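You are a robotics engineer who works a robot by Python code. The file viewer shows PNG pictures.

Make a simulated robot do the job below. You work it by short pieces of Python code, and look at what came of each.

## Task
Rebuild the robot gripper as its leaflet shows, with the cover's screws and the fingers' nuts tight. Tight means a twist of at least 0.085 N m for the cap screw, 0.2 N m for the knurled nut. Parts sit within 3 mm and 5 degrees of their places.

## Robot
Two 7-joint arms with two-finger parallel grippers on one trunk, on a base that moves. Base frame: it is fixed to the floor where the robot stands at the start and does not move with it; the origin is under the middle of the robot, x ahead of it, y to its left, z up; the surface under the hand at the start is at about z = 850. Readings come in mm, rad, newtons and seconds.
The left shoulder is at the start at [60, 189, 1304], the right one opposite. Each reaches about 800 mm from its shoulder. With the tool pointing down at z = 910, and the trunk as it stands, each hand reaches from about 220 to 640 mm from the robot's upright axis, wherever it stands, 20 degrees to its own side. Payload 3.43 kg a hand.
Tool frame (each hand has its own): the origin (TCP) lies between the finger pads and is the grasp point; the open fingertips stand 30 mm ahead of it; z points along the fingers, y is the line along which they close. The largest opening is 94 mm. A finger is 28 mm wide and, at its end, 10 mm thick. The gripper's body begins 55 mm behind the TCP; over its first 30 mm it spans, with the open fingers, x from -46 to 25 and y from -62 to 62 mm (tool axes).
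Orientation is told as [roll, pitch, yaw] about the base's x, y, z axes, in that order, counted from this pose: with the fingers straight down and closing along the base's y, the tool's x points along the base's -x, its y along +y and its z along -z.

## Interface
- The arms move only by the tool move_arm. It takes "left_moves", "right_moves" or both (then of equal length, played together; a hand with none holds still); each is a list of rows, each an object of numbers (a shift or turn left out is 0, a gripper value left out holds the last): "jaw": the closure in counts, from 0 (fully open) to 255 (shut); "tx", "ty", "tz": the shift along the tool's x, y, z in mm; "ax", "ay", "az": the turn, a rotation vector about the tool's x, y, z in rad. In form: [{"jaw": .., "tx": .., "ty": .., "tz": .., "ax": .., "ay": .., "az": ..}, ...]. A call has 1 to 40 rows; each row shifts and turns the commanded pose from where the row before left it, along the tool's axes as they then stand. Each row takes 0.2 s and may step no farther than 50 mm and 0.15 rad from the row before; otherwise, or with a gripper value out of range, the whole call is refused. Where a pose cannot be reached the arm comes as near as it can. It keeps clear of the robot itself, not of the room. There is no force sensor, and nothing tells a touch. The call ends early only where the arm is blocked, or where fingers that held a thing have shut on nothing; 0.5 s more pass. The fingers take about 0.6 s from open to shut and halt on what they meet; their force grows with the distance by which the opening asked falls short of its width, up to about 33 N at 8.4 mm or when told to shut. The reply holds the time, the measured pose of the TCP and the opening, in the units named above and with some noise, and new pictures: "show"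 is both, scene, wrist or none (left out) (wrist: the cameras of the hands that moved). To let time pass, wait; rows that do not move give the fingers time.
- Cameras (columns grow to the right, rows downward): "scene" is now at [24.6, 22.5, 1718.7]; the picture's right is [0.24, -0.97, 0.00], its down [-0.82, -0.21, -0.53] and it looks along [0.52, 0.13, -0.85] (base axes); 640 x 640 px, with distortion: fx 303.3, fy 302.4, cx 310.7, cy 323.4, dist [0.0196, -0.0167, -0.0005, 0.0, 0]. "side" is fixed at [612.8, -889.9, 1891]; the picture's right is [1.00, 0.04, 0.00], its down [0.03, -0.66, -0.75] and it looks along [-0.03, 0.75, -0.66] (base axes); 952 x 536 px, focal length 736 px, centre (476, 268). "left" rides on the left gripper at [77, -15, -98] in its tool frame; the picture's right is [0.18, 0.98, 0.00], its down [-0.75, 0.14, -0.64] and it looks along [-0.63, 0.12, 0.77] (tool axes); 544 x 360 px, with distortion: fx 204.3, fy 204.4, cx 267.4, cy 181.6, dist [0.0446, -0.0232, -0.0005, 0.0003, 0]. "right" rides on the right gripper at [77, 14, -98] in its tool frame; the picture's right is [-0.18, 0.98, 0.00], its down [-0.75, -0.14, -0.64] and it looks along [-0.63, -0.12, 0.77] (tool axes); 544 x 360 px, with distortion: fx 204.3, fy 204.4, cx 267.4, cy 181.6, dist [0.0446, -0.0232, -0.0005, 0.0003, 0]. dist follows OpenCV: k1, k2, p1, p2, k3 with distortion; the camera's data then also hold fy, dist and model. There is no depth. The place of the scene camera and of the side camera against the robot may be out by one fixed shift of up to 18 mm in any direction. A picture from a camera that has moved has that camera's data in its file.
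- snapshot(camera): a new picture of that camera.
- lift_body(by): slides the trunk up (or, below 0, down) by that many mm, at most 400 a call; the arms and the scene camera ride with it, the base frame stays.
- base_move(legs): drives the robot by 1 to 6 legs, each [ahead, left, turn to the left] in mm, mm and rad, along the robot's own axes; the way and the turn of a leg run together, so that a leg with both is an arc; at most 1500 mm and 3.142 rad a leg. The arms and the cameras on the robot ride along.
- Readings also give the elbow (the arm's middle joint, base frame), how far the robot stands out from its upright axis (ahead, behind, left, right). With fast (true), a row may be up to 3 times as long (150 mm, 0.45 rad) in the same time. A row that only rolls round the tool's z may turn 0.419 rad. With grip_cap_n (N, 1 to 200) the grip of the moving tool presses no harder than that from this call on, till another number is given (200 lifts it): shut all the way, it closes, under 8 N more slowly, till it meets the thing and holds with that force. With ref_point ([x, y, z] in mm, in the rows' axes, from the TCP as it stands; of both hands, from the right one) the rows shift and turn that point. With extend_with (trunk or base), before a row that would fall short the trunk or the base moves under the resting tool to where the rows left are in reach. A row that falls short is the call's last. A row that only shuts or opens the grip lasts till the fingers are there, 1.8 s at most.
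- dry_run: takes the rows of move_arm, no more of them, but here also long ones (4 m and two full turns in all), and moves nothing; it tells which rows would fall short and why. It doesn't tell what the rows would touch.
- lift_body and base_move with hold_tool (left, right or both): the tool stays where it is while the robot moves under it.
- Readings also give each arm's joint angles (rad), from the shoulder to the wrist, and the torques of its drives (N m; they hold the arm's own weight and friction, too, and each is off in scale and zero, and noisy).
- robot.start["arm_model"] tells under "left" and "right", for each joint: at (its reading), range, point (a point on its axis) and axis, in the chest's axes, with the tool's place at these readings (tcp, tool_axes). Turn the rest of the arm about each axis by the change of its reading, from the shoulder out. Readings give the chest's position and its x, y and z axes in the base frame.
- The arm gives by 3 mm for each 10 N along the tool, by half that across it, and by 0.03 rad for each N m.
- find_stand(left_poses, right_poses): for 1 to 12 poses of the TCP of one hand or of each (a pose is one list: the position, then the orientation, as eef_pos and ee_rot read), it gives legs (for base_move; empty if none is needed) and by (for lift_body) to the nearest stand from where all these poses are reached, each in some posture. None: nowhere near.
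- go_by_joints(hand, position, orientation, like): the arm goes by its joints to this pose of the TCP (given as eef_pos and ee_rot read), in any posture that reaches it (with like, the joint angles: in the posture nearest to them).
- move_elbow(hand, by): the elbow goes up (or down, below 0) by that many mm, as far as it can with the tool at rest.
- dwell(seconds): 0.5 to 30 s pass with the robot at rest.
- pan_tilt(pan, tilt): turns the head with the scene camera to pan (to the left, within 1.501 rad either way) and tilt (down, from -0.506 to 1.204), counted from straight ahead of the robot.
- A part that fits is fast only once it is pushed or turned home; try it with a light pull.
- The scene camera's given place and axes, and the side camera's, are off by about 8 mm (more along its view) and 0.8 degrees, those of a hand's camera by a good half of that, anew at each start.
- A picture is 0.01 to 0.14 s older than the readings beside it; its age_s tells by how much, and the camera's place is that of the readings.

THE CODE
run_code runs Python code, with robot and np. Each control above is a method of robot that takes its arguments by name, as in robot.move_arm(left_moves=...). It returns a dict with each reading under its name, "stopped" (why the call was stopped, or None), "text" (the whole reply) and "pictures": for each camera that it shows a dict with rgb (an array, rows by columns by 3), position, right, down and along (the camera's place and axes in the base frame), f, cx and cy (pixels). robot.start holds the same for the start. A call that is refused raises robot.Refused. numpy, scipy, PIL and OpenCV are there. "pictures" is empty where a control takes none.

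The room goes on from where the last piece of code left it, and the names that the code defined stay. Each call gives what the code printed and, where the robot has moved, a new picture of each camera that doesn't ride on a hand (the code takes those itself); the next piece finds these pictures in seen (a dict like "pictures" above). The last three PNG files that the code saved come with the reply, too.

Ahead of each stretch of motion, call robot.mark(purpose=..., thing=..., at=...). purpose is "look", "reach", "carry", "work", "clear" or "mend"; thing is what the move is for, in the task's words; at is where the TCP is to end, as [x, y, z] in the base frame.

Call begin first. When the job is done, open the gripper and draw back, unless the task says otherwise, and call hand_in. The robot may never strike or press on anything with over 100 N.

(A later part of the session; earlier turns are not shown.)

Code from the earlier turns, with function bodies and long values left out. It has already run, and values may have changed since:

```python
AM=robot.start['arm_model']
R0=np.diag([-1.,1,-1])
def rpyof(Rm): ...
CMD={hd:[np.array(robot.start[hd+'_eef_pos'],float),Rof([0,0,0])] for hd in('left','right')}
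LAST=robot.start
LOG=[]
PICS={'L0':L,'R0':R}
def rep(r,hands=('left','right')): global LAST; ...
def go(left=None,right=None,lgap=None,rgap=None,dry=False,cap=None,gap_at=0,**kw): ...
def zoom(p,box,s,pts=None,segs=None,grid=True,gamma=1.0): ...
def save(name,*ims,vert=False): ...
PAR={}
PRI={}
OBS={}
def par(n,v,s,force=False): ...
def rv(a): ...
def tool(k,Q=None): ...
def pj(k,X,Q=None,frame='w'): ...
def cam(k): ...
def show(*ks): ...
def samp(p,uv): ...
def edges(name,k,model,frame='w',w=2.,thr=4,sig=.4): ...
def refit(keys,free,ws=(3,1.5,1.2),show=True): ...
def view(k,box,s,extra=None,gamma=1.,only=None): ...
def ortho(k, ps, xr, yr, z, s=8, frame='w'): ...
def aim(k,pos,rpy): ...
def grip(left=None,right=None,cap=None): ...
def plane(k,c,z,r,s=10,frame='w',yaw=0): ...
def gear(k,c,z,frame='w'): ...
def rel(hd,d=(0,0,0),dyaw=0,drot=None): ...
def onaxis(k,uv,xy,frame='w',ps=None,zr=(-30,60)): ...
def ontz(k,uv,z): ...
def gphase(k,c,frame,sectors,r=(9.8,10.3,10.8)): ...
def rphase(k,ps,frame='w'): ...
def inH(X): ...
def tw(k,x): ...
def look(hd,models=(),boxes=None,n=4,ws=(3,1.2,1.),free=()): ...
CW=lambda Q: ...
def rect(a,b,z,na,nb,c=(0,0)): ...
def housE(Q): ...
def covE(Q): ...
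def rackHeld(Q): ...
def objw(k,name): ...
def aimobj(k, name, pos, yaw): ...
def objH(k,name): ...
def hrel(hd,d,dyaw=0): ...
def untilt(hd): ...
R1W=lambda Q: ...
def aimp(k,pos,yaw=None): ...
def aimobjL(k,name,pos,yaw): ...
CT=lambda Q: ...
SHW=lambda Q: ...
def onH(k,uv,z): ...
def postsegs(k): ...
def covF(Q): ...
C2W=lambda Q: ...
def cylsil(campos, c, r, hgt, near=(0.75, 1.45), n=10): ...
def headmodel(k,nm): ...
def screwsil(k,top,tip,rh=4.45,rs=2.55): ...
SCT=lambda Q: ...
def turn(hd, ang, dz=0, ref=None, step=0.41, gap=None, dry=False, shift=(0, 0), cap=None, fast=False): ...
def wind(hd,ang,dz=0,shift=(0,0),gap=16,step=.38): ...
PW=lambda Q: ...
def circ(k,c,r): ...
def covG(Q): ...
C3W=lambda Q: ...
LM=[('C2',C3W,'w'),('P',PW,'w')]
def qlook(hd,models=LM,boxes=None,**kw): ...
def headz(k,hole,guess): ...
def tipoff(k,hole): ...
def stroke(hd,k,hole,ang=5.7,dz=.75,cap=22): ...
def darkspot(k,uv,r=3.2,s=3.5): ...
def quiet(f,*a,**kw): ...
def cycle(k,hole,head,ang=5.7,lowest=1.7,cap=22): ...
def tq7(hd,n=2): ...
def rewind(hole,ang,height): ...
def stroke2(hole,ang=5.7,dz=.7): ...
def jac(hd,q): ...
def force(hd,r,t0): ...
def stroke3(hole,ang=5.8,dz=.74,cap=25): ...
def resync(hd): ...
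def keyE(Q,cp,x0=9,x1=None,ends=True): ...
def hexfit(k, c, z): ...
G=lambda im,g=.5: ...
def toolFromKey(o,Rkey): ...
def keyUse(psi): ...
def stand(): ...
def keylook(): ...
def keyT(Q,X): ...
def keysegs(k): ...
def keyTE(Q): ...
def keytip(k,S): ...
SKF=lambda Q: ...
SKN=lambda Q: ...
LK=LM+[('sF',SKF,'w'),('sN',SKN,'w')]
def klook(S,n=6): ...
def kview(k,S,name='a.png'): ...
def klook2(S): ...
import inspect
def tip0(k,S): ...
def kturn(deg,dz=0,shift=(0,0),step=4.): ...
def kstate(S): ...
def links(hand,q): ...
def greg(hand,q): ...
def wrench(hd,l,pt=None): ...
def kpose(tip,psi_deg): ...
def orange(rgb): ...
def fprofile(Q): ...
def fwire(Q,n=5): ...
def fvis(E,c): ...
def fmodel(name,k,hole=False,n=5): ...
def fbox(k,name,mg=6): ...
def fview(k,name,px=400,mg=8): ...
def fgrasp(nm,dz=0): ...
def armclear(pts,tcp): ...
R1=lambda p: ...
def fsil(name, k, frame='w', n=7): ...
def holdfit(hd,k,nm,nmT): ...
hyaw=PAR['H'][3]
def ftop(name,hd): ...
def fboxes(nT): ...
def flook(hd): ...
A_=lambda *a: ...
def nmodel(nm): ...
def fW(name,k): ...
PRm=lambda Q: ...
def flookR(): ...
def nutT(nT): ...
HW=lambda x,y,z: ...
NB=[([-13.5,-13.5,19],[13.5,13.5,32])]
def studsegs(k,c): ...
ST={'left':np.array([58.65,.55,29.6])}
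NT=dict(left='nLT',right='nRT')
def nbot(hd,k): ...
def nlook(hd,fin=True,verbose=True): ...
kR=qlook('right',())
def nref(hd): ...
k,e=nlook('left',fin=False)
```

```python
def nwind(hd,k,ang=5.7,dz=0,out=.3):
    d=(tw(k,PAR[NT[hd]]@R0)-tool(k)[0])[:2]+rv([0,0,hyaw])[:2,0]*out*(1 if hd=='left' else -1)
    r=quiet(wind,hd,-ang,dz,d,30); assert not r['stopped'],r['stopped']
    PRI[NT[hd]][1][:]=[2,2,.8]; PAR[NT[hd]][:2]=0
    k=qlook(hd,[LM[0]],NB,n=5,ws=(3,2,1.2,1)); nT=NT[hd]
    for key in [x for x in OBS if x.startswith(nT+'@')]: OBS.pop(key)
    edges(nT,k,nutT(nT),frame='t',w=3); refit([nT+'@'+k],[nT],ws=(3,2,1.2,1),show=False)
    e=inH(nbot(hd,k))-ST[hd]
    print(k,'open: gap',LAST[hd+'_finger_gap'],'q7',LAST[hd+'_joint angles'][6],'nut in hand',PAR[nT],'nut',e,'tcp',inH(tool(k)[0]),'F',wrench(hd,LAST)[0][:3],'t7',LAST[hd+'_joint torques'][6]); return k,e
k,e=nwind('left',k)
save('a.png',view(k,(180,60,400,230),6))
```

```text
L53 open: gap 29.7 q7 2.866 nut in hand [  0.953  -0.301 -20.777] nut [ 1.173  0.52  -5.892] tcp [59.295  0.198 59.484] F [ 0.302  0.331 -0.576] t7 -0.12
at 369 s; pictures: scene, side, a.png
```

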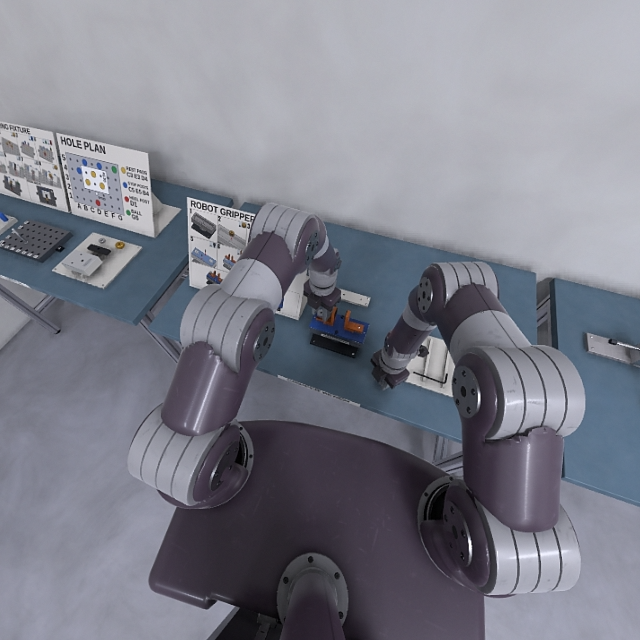

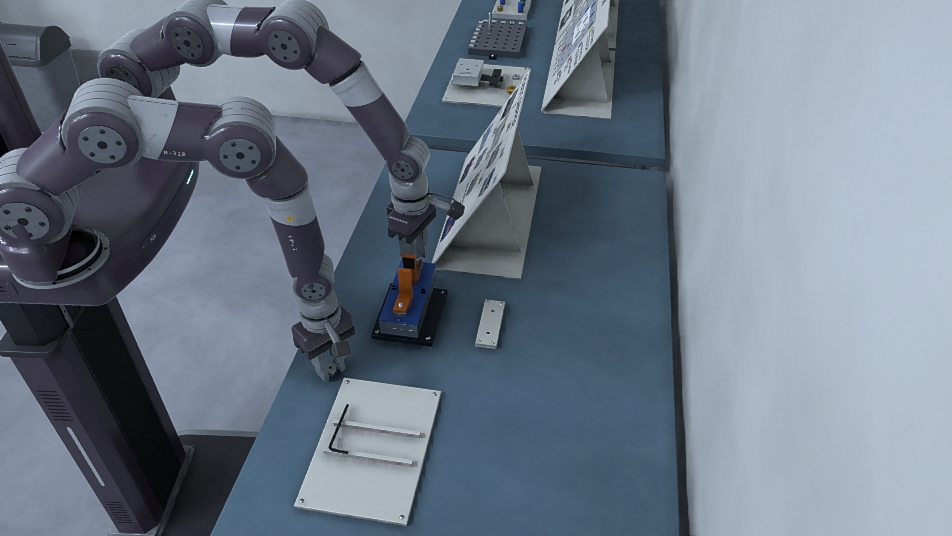

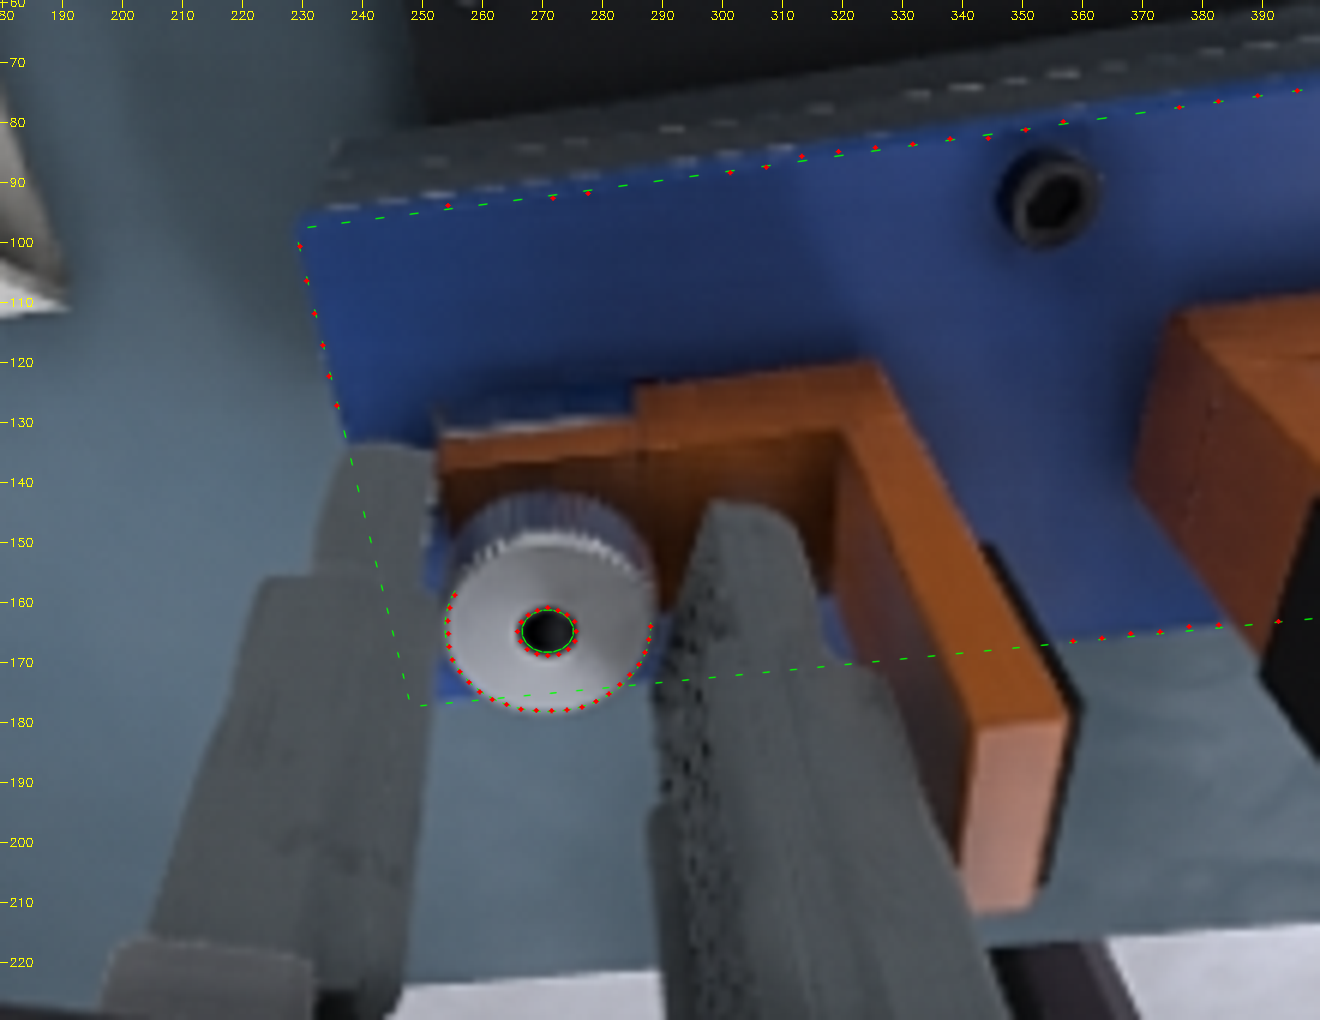

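```python
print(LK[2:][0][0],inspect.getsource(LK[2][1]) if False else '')
def refine(k,hd):
    # hand pose from cover, fingers (sliding along x) together
    ks=['C2@'+k]
    for g in('GL','GR'):
        for key in [x for x in OBS if x.startswith(g+'@')]: OBS.pop(key)
        PRI[g]=(np.r_[HW(inH(PAR[g][:3])[0],0,21.8),hyaw-(np.pi if g=='GL' else 0),0,0],np.array([.3,1.5,.1,.03,.01,.01]))
        edges(g,k,fmodel(g,k,n=7),w=2.5)
        if g+'@'+k in OBS: ks.append(g+'@'+k)
    refit(ks,['d_'+k]+[x[:2] for x in ks[1:]],ws=(2.5,1.5,1.2,1),show=False)
    fy=lambda g:(PAR[g][3]-hyaw+np.pi/2)%np.pi-np.pi/2
    print('  refined nut bottom',inH(nbot(hd,k)),'GL',inH(PAR['GL'][:3]),round(fy('GL'),3),'GR',inH(PAR['GR'][:3]),round(fy('GR'),3))
refine(k,'left')
def nstroke(hd,ang=5.7,dz=1.1):
    r=quiet(grip,**{hd:0}); 
    ref=nref(hd).copy(); ref[1]=0
    r=quiet(turn,hd,ang,dz,ref=ref,step=.39); print('stopped',r['stopped'],'gap',LAST[hd+'_finger_gap'],'q7',LAST[hd+'_joint angles'][6],'yaw err',round((LAST[hd+'_ee_rot'][2]-rpyof(CMD[hd][1])[2]+np.pi)%(2*np.pi)-np.pi,3))
    k,e=nlook(hd,fin=False); refine(k,hd); return k
k=nstroke('left')
save('a.png',view(k,(180,60,400,230),6))
```

```text
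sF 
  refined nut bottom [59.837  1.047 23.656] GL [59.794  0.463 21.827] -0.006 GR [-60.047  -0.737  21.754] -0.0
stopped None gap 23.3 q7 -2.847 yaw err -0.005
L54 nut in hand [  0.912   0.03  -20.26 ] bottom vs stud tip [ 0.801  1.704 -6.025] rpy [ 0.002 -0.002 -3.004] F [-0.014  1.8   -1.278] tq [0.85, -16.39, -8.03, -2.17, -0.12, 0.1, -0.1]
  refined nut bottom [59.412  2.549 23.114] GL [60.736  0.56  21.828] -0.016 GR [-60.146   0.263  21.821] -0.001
at 373 s; pictures: scene, side, a.png
```

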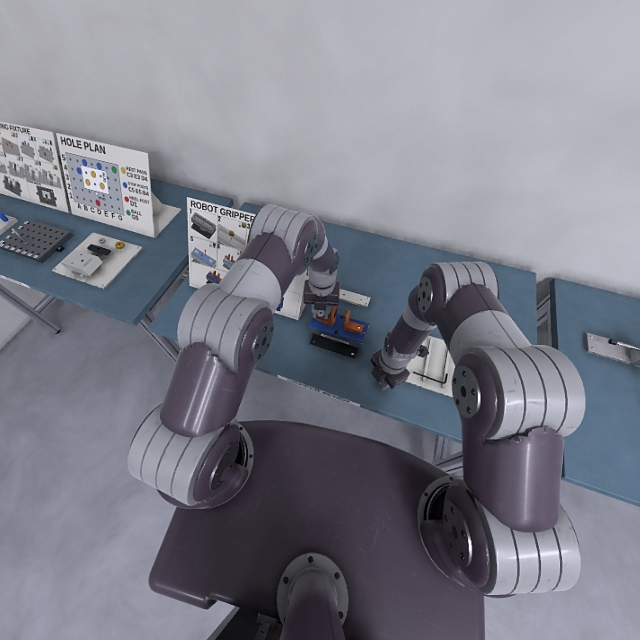

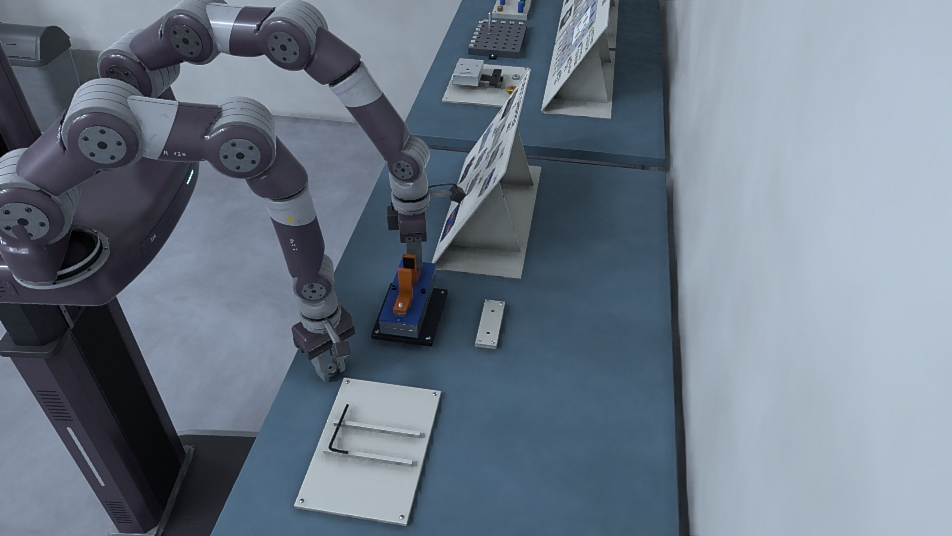

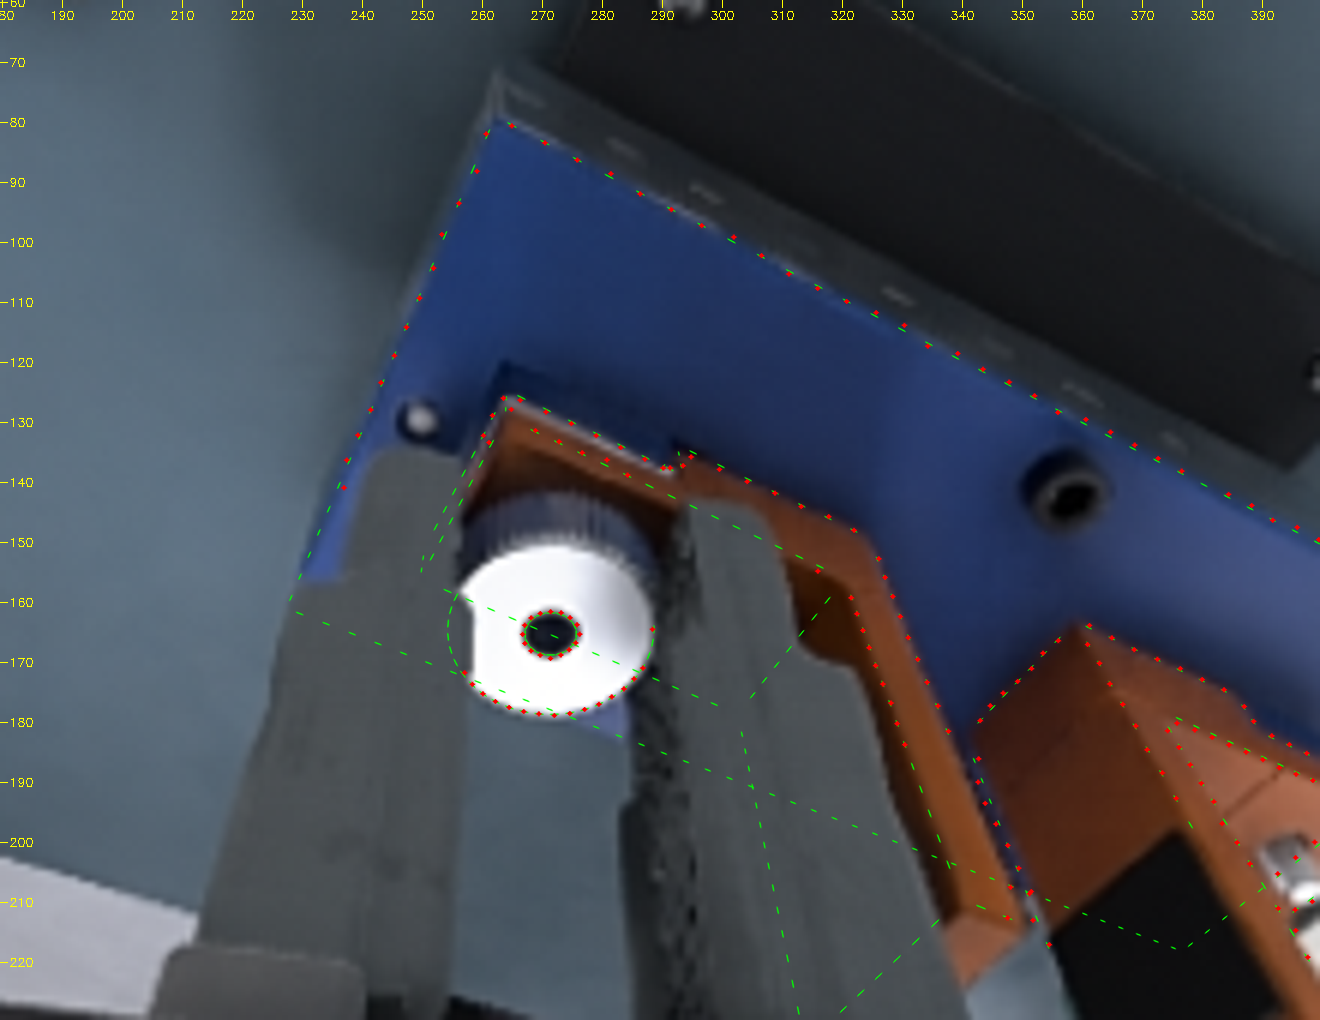

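```python
def nwind2(hd,k,ang=5.7,dz=0,out=.3):
    # aim the hand's axis at the stud: x from the nut, y on the housing's centre line
    nb=inH(tw(k,PAR[NT[hd]]@R0)); t=inH(tool(k)[0]); s=1 if hd=='left' else -1
    d=(rv([0,0,hyaw])@np.r_[nb[0]+out*s-t[0],.5*(nb[1]+.4)-t[1],0])[:2]
    r=quiet(wind,hd,-ang,dz,d,30); assert not r['stopped'],r['stopped']
    PRI[NT[hd]][1][:]=[2,2,.8]; PAR[NT[hd]][:2]=0
    k=qlook(hd,[LM[0]],NB,n=6,ws=(3,2,1.2,1)); nT=NT[hd]
    for key in [x for x in OBS if x.startswith(nT+'@')]: OBS.pop(key)
    edges(nT,k,nutT(nT),frame='t',w=3); refit([nT+'@'+k],[nT],ws=(3,2,1.2,1),show=False)
    print(k,'open: gap',LAST[hd+'_finger_gap'],'q7',LAST[hd+'_joint angles'][6],'nut in hand',PAR[nT],'tcp',inH(tool(k)[0]),'read z',LAST[hd+'_eef_pos'][2]-PAR['H'][2],'F',wrench(hd,LAST)[0][:3],'t7',LAST[hd+'_joint torques'][6])
    refine(k,hd); c=inH(cam(k)['position']); n=inH(tw(k,PAR[nT]@R0)); print('  nut bottom z if on the centre line',(n+(n-c)*(0-n[1])/(n-c)[1])-[0,0,15]); return k
k=nwind2('left',k)
save('a.png',zoom(PICS['L53'],(235,110,345,200),7,gamma=.7),zoom(PICS[k],(235,110,345,200),7,gamma=.7))
```

```text
L55 open: gap 29.6 q7 2.845 nut in hand [  1.81    0.128 -20.661] tcp [60.377 -0.092 58.446] read z 58.7874119979208 F [ 0.084 -0.661 -0.431] t7 -0.11
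  refined nut bottom [60.615  1.72  22.827] GL [60.383  0.001 21.811] -0.022 GR [-59.861  -0.725  21.748] -0.002
  nut bottom z if on the centre line [60.562  0.    25.228]
at 377 s; pictures: scene, side, a.png
```

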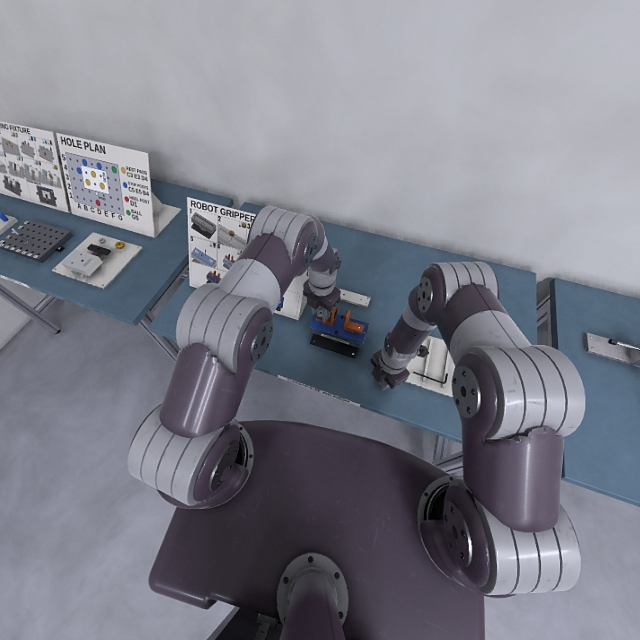

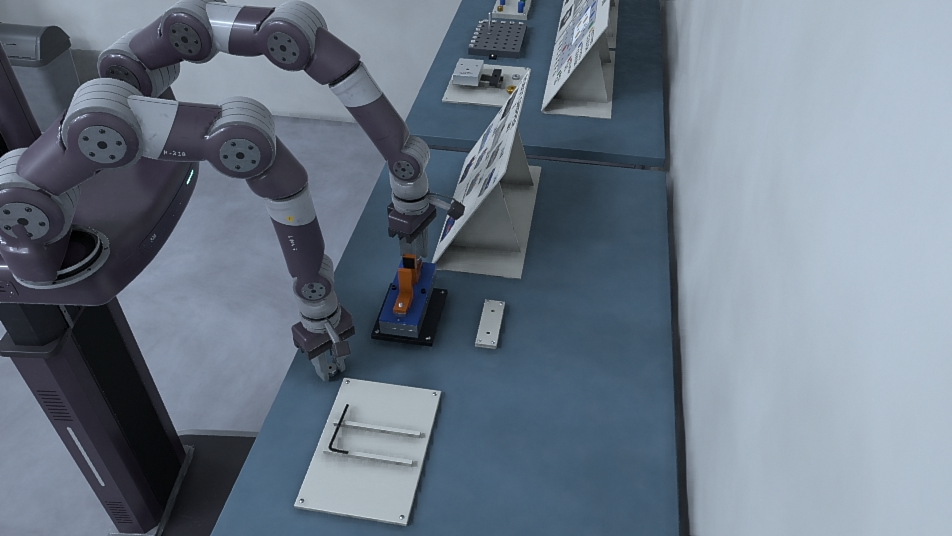

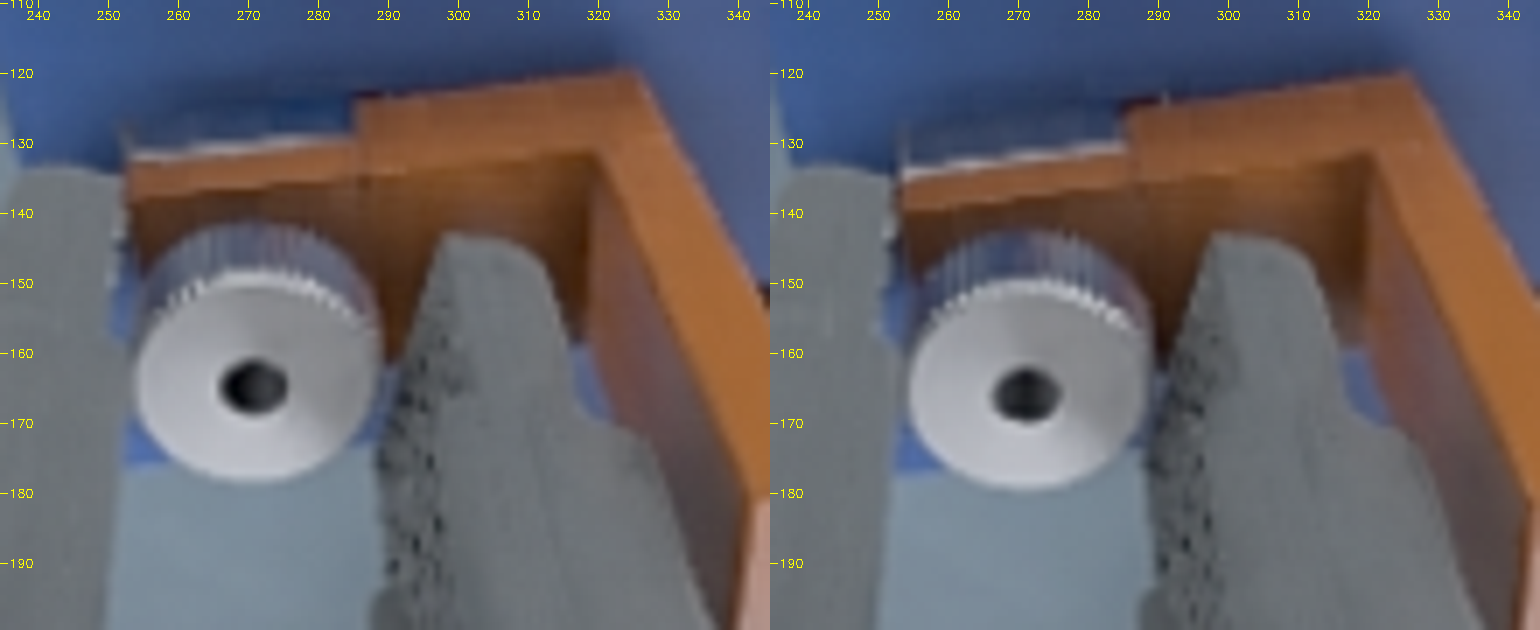

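```python
def nstroke(hd,ang=5.7,dz=.9,ref=None):
    r=quiet(grip,**{hd:0}); F0=wrench(hd,LAST)[0][:3]
    if ref is None: ref=(.5*nref(hd)[0],0)
    r=quiet(turn,hd,ang,dz,ref=ref,step=.39); print('F at grip',F0,'stopped',r['stopped'],'gap',LAST[hd+'_finger_gap'],'q7',LAST[hd+'_joint angles'][6],'yaw err',round((LAST[hd+'_ee_rot'][2]-rpyof(CMD[hd][1])[2]+np.pi)%(2*np.pi)-np.pi,3),'read z',LAST[hd+'_eef_pos'][2]-PAR['H'][2])
    k,e=nlook(hd,fin=False); refine(k,hd); return k
k=nstroke('left')
save('a.png',zoom(PICS['L54'],(235,110,345,200),7,gamma=.7),zoom(PICS[k],(235,110,345,200),7,gamma=.7))
```

```text
F at grip [ 0.082 -0.728 -0.422] stopped None gap 23.6 q7 -2.843 yaw err -0.006 read z 57.7874119979208
L56 nut in hand [  1.634   0.017 -20.025] bottom vs stud tip [ 0.62   1.94  -6.978] rpy [ 0.    -0.002 -3.007] F [ 0.042  0.061 -0.261] tq [-0.08, -17.31, -8.53, -2.51, 0.07, -0.04, -0.07]
  refined nut bottom [59.218  2.595 22.245] GL [60.732  0.698 21.833] -0.021 GR [-59.938   0.449  21.826] -0.003
at 381 s; pictures: scene, side, a.png
```

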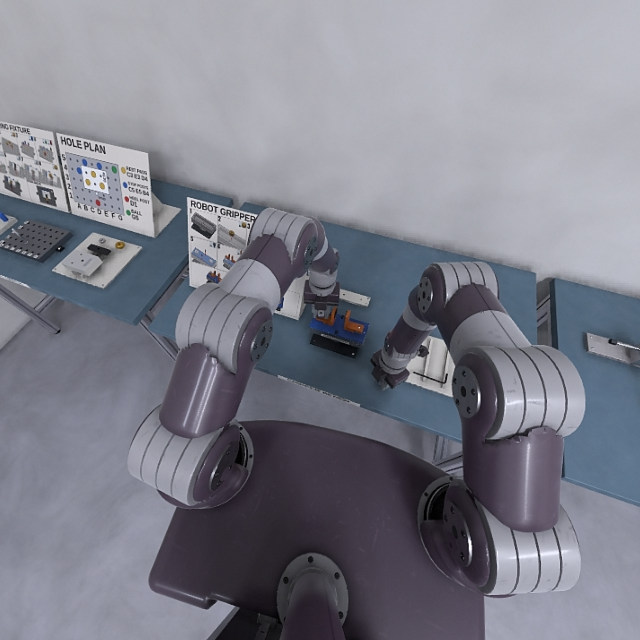

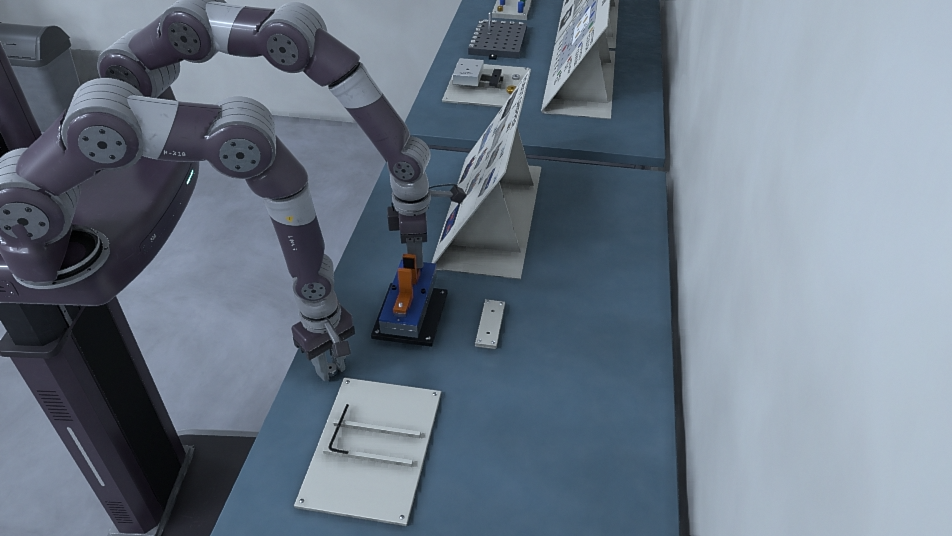

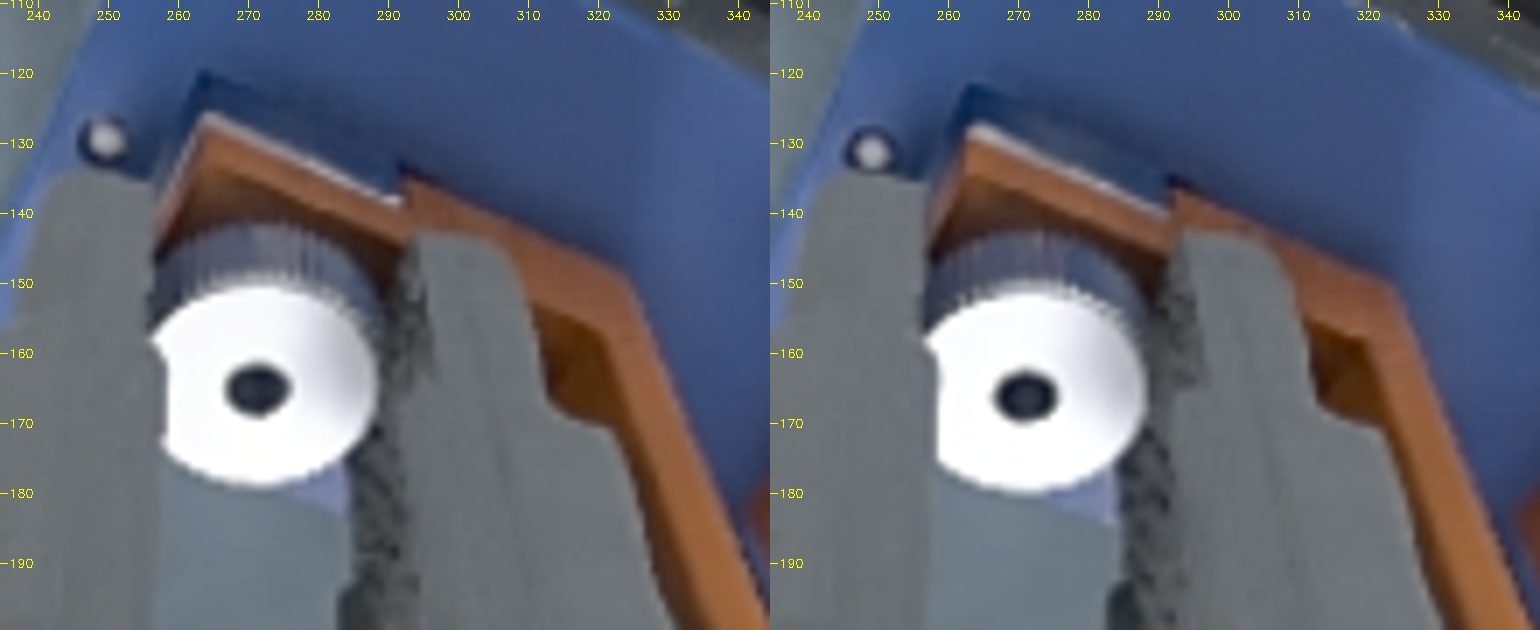

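```python
kp=k; ko=nwind2('left',k,dz=-.5,out=.6)
assert abs(PAR['nLT'][1])<1.5
k=nstroke('left')
save('a.png',zoom(PICS[kp],(235,110,345,200),7,gamma=.7),zoom(PICS[k],(235,110,345,200),7,gamma=.7))
```

```text
L57 open: gap 30.4 q7 2.864 nut in hand [  2.108   1.132 -20.091] tcp [61.058 -1.003 57.453] read z 57.38741199792071 F [ 0.676 -0.05  -0.533] t7 -0.11
  refined nut bottom [60.644  1.257 22.382] GL [60.579 -0.105 21.812] -0.027 GR [-59.854  -0.692  21.744] -0.001
  nut bottom z if on the centre line [60.54   0.    24.219]
F at grip [ 1.597  2.332 -1.745] stopped None gap 23.5 q7 -2.843 yaw err -0.005 read z 56.38741199792071
L58 nut in hand [  2.269   0.042 -19.957] bottom vs stud tip [ 1.194  1.99  -8.027] rpy [ 0.    -0.003 -3.006] F [ 0.08   1.619 -3.116] tq [0.46, -15.7, -7.59, -2.01, -0.14, -0.04, -0.1]
  refined nut bottom [59.679  2.516 21.328] GL [61.004  0.717 21.834] -0.017 GR [-59.886   0.238  21.817] -0.0
at 390 s; pictures: scene, side, a.png
```

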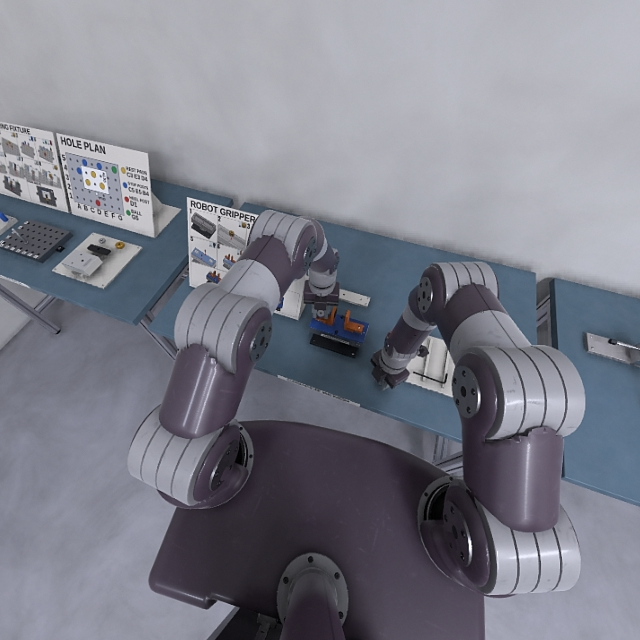

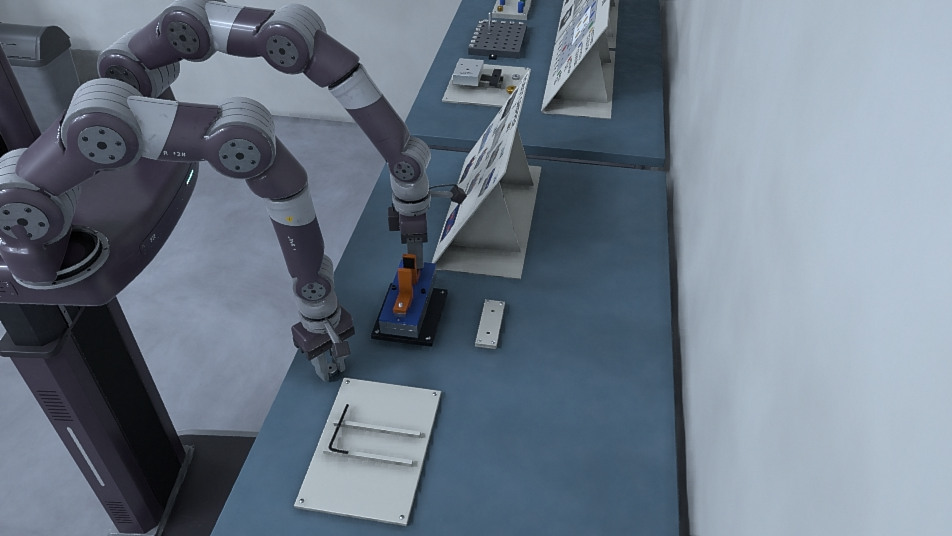

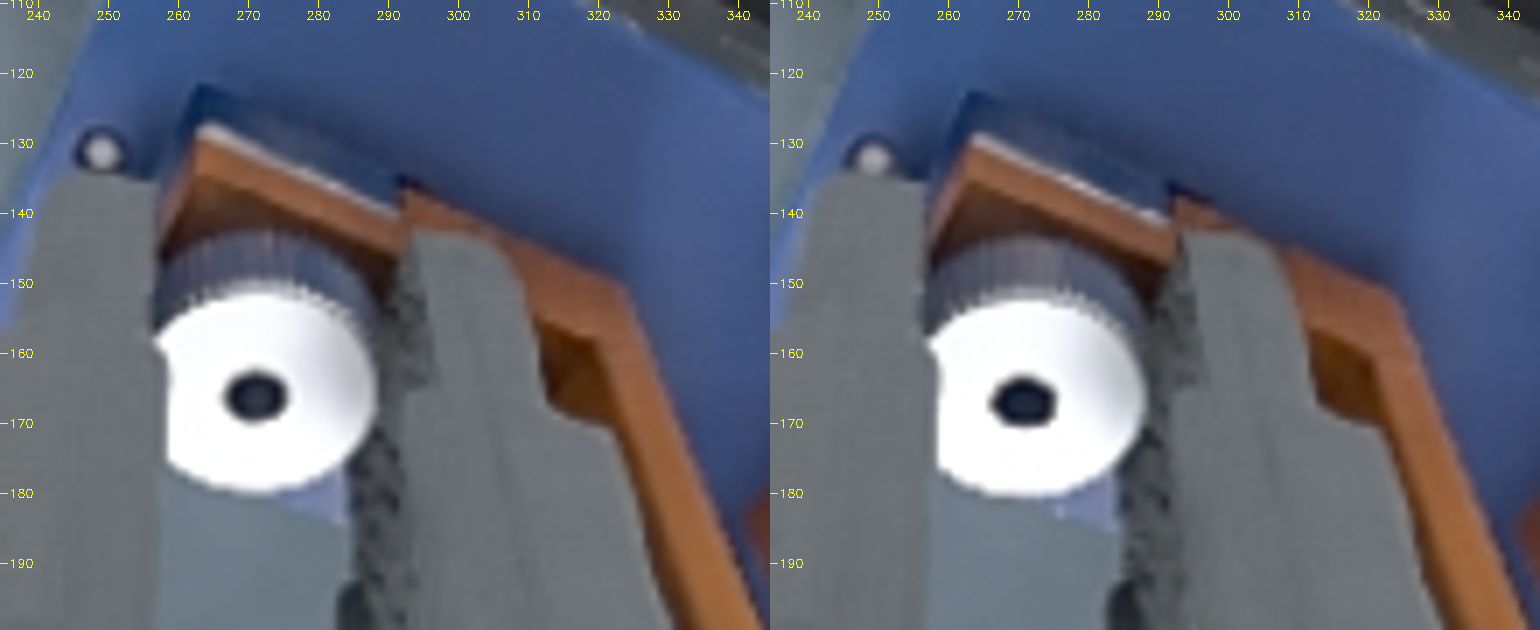

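```python
kp=k; ko=nwind2('left',k,dz=-1.6,out=.2)
assert abs(PAR['nLT'][1])<1.5
k=nstroke('left',dz=.7)
save('a.png',zoom(PICS[kp],(235,110,345,200),7,gamma=.7),zoom(PICS[k],(235,110,345,200),7,gamma=.7))
```

```text
L59 open: gap 30.1 q7 2.861 nut in hand [ -0.793  -0.448 -21.228] tcp [60.263  2.183 58.092] read z 57.58741199792075 F [0.425 0.143 0.006] t7 -0.06
  refined nut bottom [60.348  1.328 21.662] GL [60.067  0.167 21.831] -0.02 GR [-59.885  -0.775  21.774] -0.0
  nut bottom z if on the centre line [60.25   0.    23.588]
F at grip [-0.162 -0.502  0.33 ] stopped None gap 23.9 q7 -2.85 yaw err -0.0 read z 58.2874119979208
L60 nut in hand [ -0.305  -0.182 -20.621] bottom vs stud tip [ 1.512  0.743 -7.598] rpy [ 0.007 -0.003 -2.999] F [-1.377  2.8   -0.992] tq [1.63, -15.08, -7.47, -1.97, -0.35, 0.51, -0.19]
  refined nut bottom [59.997  1.264 21.714] GL [60.981  0.15  21.793] -0.028 GR [-59.302   0.557  21.835] -0.005
at 398 s; pictures: scene, side, a.png
```

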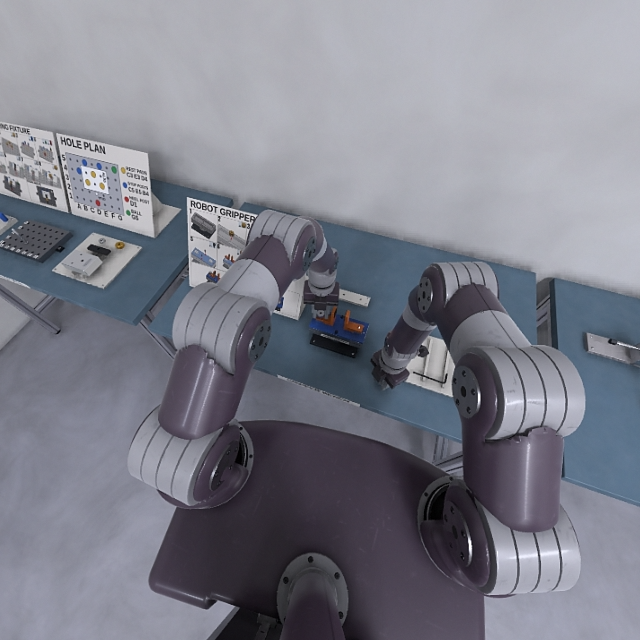

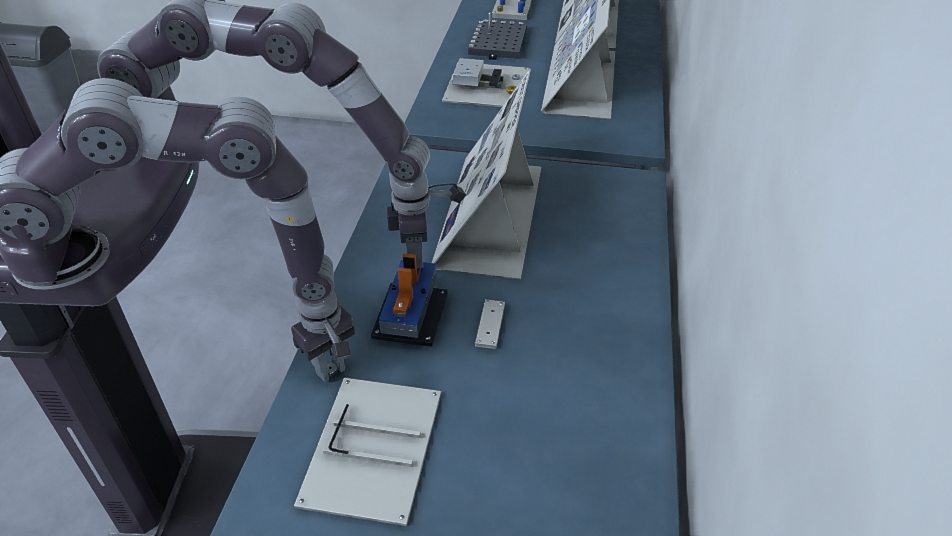

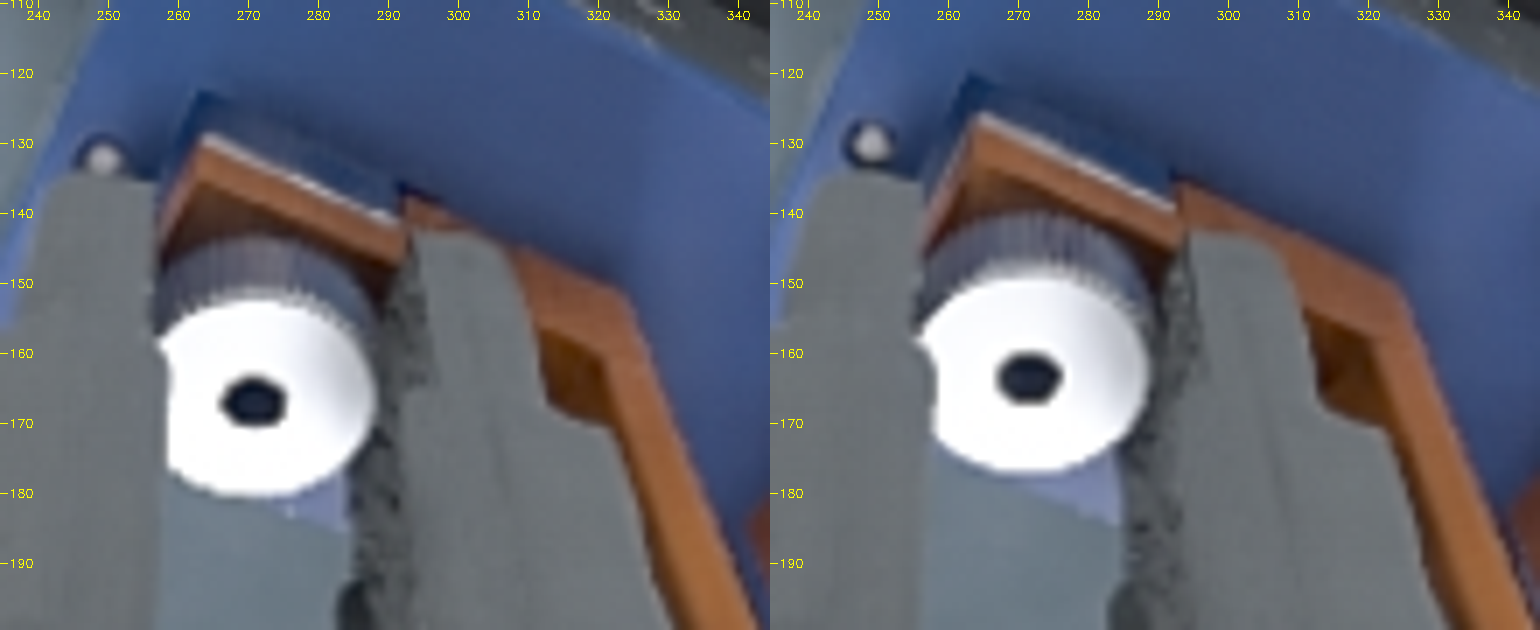

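```python
def slowturn(hd,ang=.055,n=5):
    p,Rm=CMD[hd]; t0=LAST['t']
    r_=robot.move_arm(**{hd+'_moves':[dict(az=ang/n)]*n}); CMD[hd]=[p,Rm@rv([0,0,ang])]; quiet(rep,r_,[hd])
    print('dt',round(LAST['t']-t0,2),'stopped',r_['stopped'],'q7',LAST[hd+'_joint angles'][6],'tq',LAST[hd+'_joint torques'],'gap',LAST[hd+'_finger_gap'],'yaw err',round((LAST[hd+'_ee_rot'][2]-rpyof(CMD[hd][1])[2]+np.pi)%(2*np.pi)-np.pi,3))
print(AM['left']['range'][6])
slowturn('left'); slowturn('left')
```

```text
[-3.00197, 3.00197]
dt 1.3 stopped None q7 -2.906 tq [0.97, -15.63, -8.33, -2.45, -0.2, 0.35, -0.19] gap 23.6 yaw err -0.002
dt 1.1 stopped None q7 -2.95 tq [-0.18, -15.76, -8.67, -2.89, 0.01, 0.23, -0.14] gap 23.4 yaw err 0.003
at 401 s; pictures: scene, side
```

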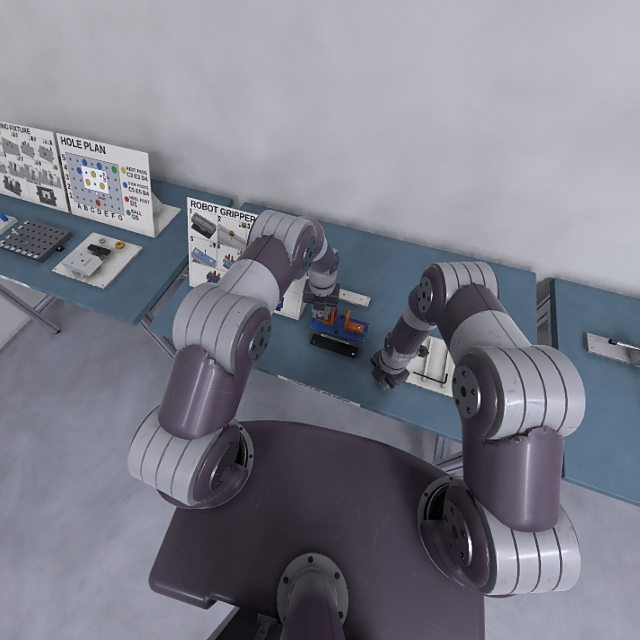

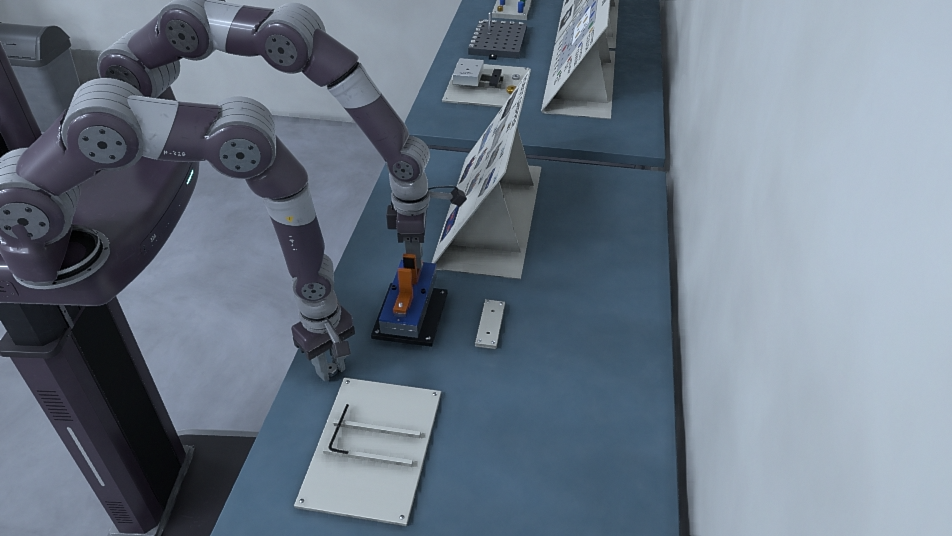

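```python
k,e=nlook('left',fin=False); refine(k,'left')
b=(250,135,294,180)
save('a.png',zoom(PICS['L60'],b,18,gamma=.9),zoom(PICS[k],b,18,gamma=.9))
def knurl(k,c,zs=(2.5,4,5.5,7)):
    th=np.linspace(-1,1,200); I=[]
    for z in zs:
        X=(np.array(c)+np.c_[-12*np.cos(th),12*np.sin(th),0*th-z])@R0
        I.append(samp(PICS[k],pj(k,X,frame='t')[None])[0].mean(-1))
    I=np.mean(I,0); from scipy.ndimage import gaussian_filter1d as gf
    return th,I-gf(I,10)
for kk in('L60',k):
    th,I=knurl(kk,PAR['nLT']); Ns=np.arange(20,100); A=np.array([(I*np.hanning(200)*np.exp(-1j*n*th)).sum() for n in Ns])/50
    j=np.argsort(-np.abs(A))[:5]; print(kk,Ns[j],np.abs(A[j]).round(2),np.angle(A[j]).round(2))
```

```text
L61 nut in hand [ -0.685  -0.249 -20.608] bottom vs stud tip [ 1.039 -0.817 -7.417] rpy [ 0.004 -0.003 -3.108] F [-0.346 -0.267  0.29 ] tq [-0.18, -15.76, -8.67, -2.89, 0.01, 0.23, -0.14]
  refined nut bottom [59.576 -0.194 21.827] GL [59.772  0.11  21.842] 0.005 GR [-60.147  -0.688  21.773] -0.007
L60 [46 45 47 44 43] [2.13 2.13 2.06 2.05 1.91] [-2.11 -2.14 -2.07 -2.16 -2.16]
L61 [40 41 39 42 38] [1.82 1.81 1.81 1.77 1.76] [2.31 2.36 2.25 2.38 2.17]
at 401 s; pictures: a.png
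```

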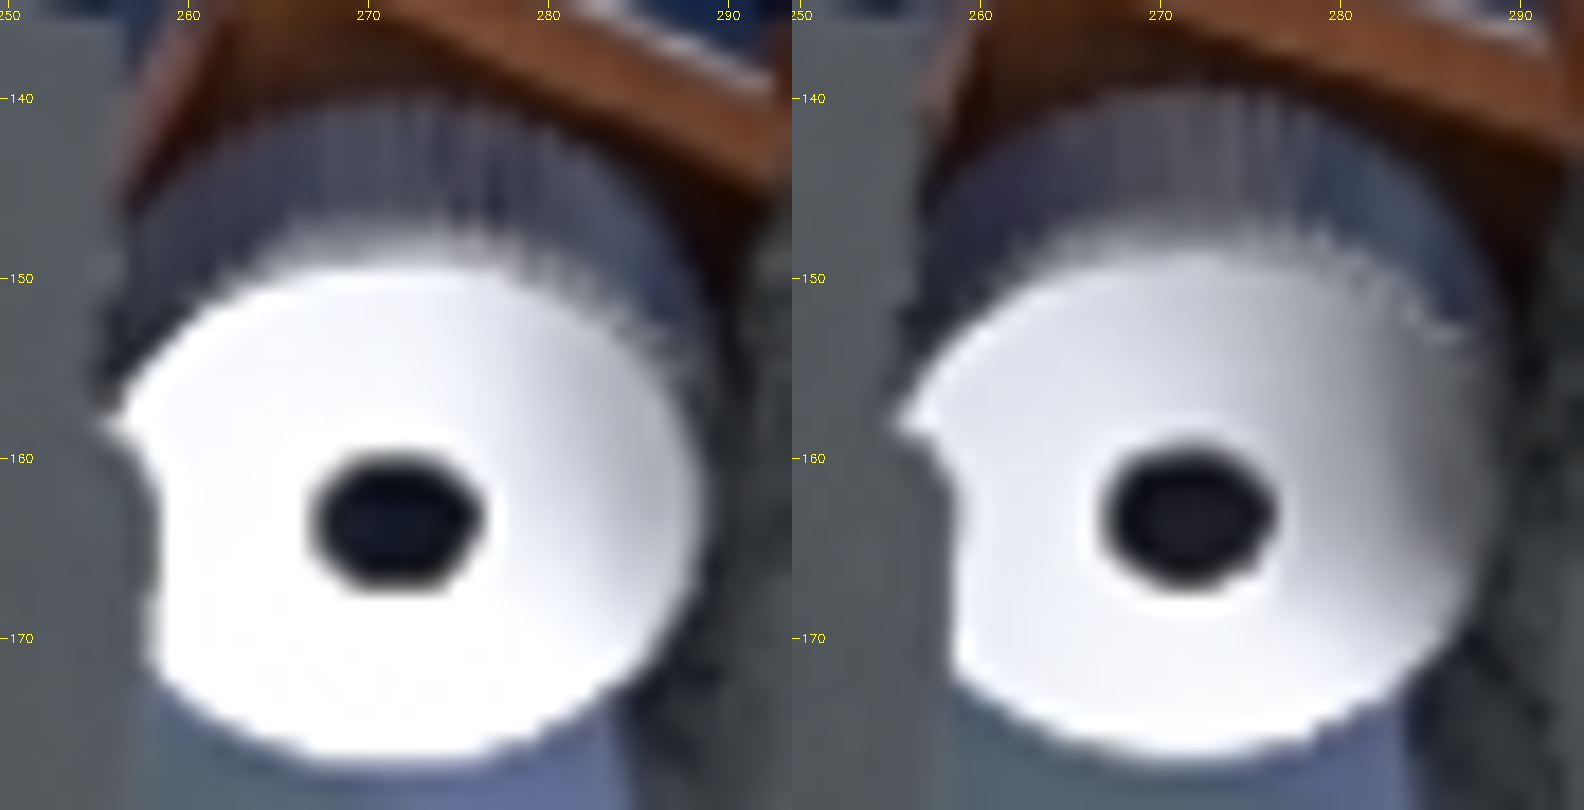

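```python
ko=nwind2('left',k,ang=1.3,dz=.3,out=.3)
assert abs(PAR['nLT'][1])<1.6
r=quiet(grip,left=0); print(LAST['left_finger_gap'],LAST['left_joint torques'])
for i in range(5): slowturn('left',.06,3)
k,e=nlook('left',fin=False); refine(k,'left')
save('a.png',zoom(PICS[ko],(230,100,320,200),8,gamma=.8),zoom(PICS[k],(230,100,320,200),8,gamma=.8))
```

```text
L62 open: gap 30.5 q7 -1.649 nut in hand [  2.352   0.911 -20.819] tcp [61.385  0.406 56.873] read z 56.187411997920776 F [0.71  0.032 0.184] t7 -0.1
  refined nut bottom [58.846 -0.388 21.078] GL [60.696  0.241 21.796] -0.01 GR [-60.059   0.055  21.8  ] 0.013
  nut bottom z if on the centre line [61.944  0.    25.355]
23.8 [-0.21, -15.72, -8.38, -2.58, 0.06, 0.24, -0.06]
dt 0.9 stopped None q7 -1.712 tq [0.79, -16.58, -8.09, -1.96, -0.23, 0.25, -0.25] gap 23.9 yaw err -0.0
dt 0.8 stopped None q7 -1.766 tq [-0.99, -17.33, -8.31, -1.99, -0.02, 0.55, -0.25] gap 23.9 yaw err 0.005
dt 0.9 stopped None q7 -1.831 tq [-1.21, -17.3, -8.7, -2.18, 0.05, 0.47, -0.2] gap 23.8 yaw err -0.001
dt 0.9 stopped None q7 -1.901 tq [0.94, -15.85, -8.43, -2.34, -0.1, 0.42, -0.14] gap 23.6 yaw err -0.005
dt 0.8 stopped None q7 -1.943 tq [-0.49, -15.84, -7.63, -1.44, -0.15, 0.67, -0.29] gap 23.6 yaw err 0.008
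L63 nut in hand [  2.078  -0.2   -20.285] bottom vs stud tip [ 1.121  0.089 -7.404] rpy [ 0.005  0.001 -2.104] F [-1.28   0.56  -0.517] tq [-0.49, -15.84, -7.63, -1.44, -0.15, 0.67, -0.29]
  refined nut bottom [59.677  0.591 21.889] GL [60.311  0.352 21.822] -0.012 GR [-60.059   0.055  21.8  ] 0.013
at 407 s; pictures: scene, side, a.png
```

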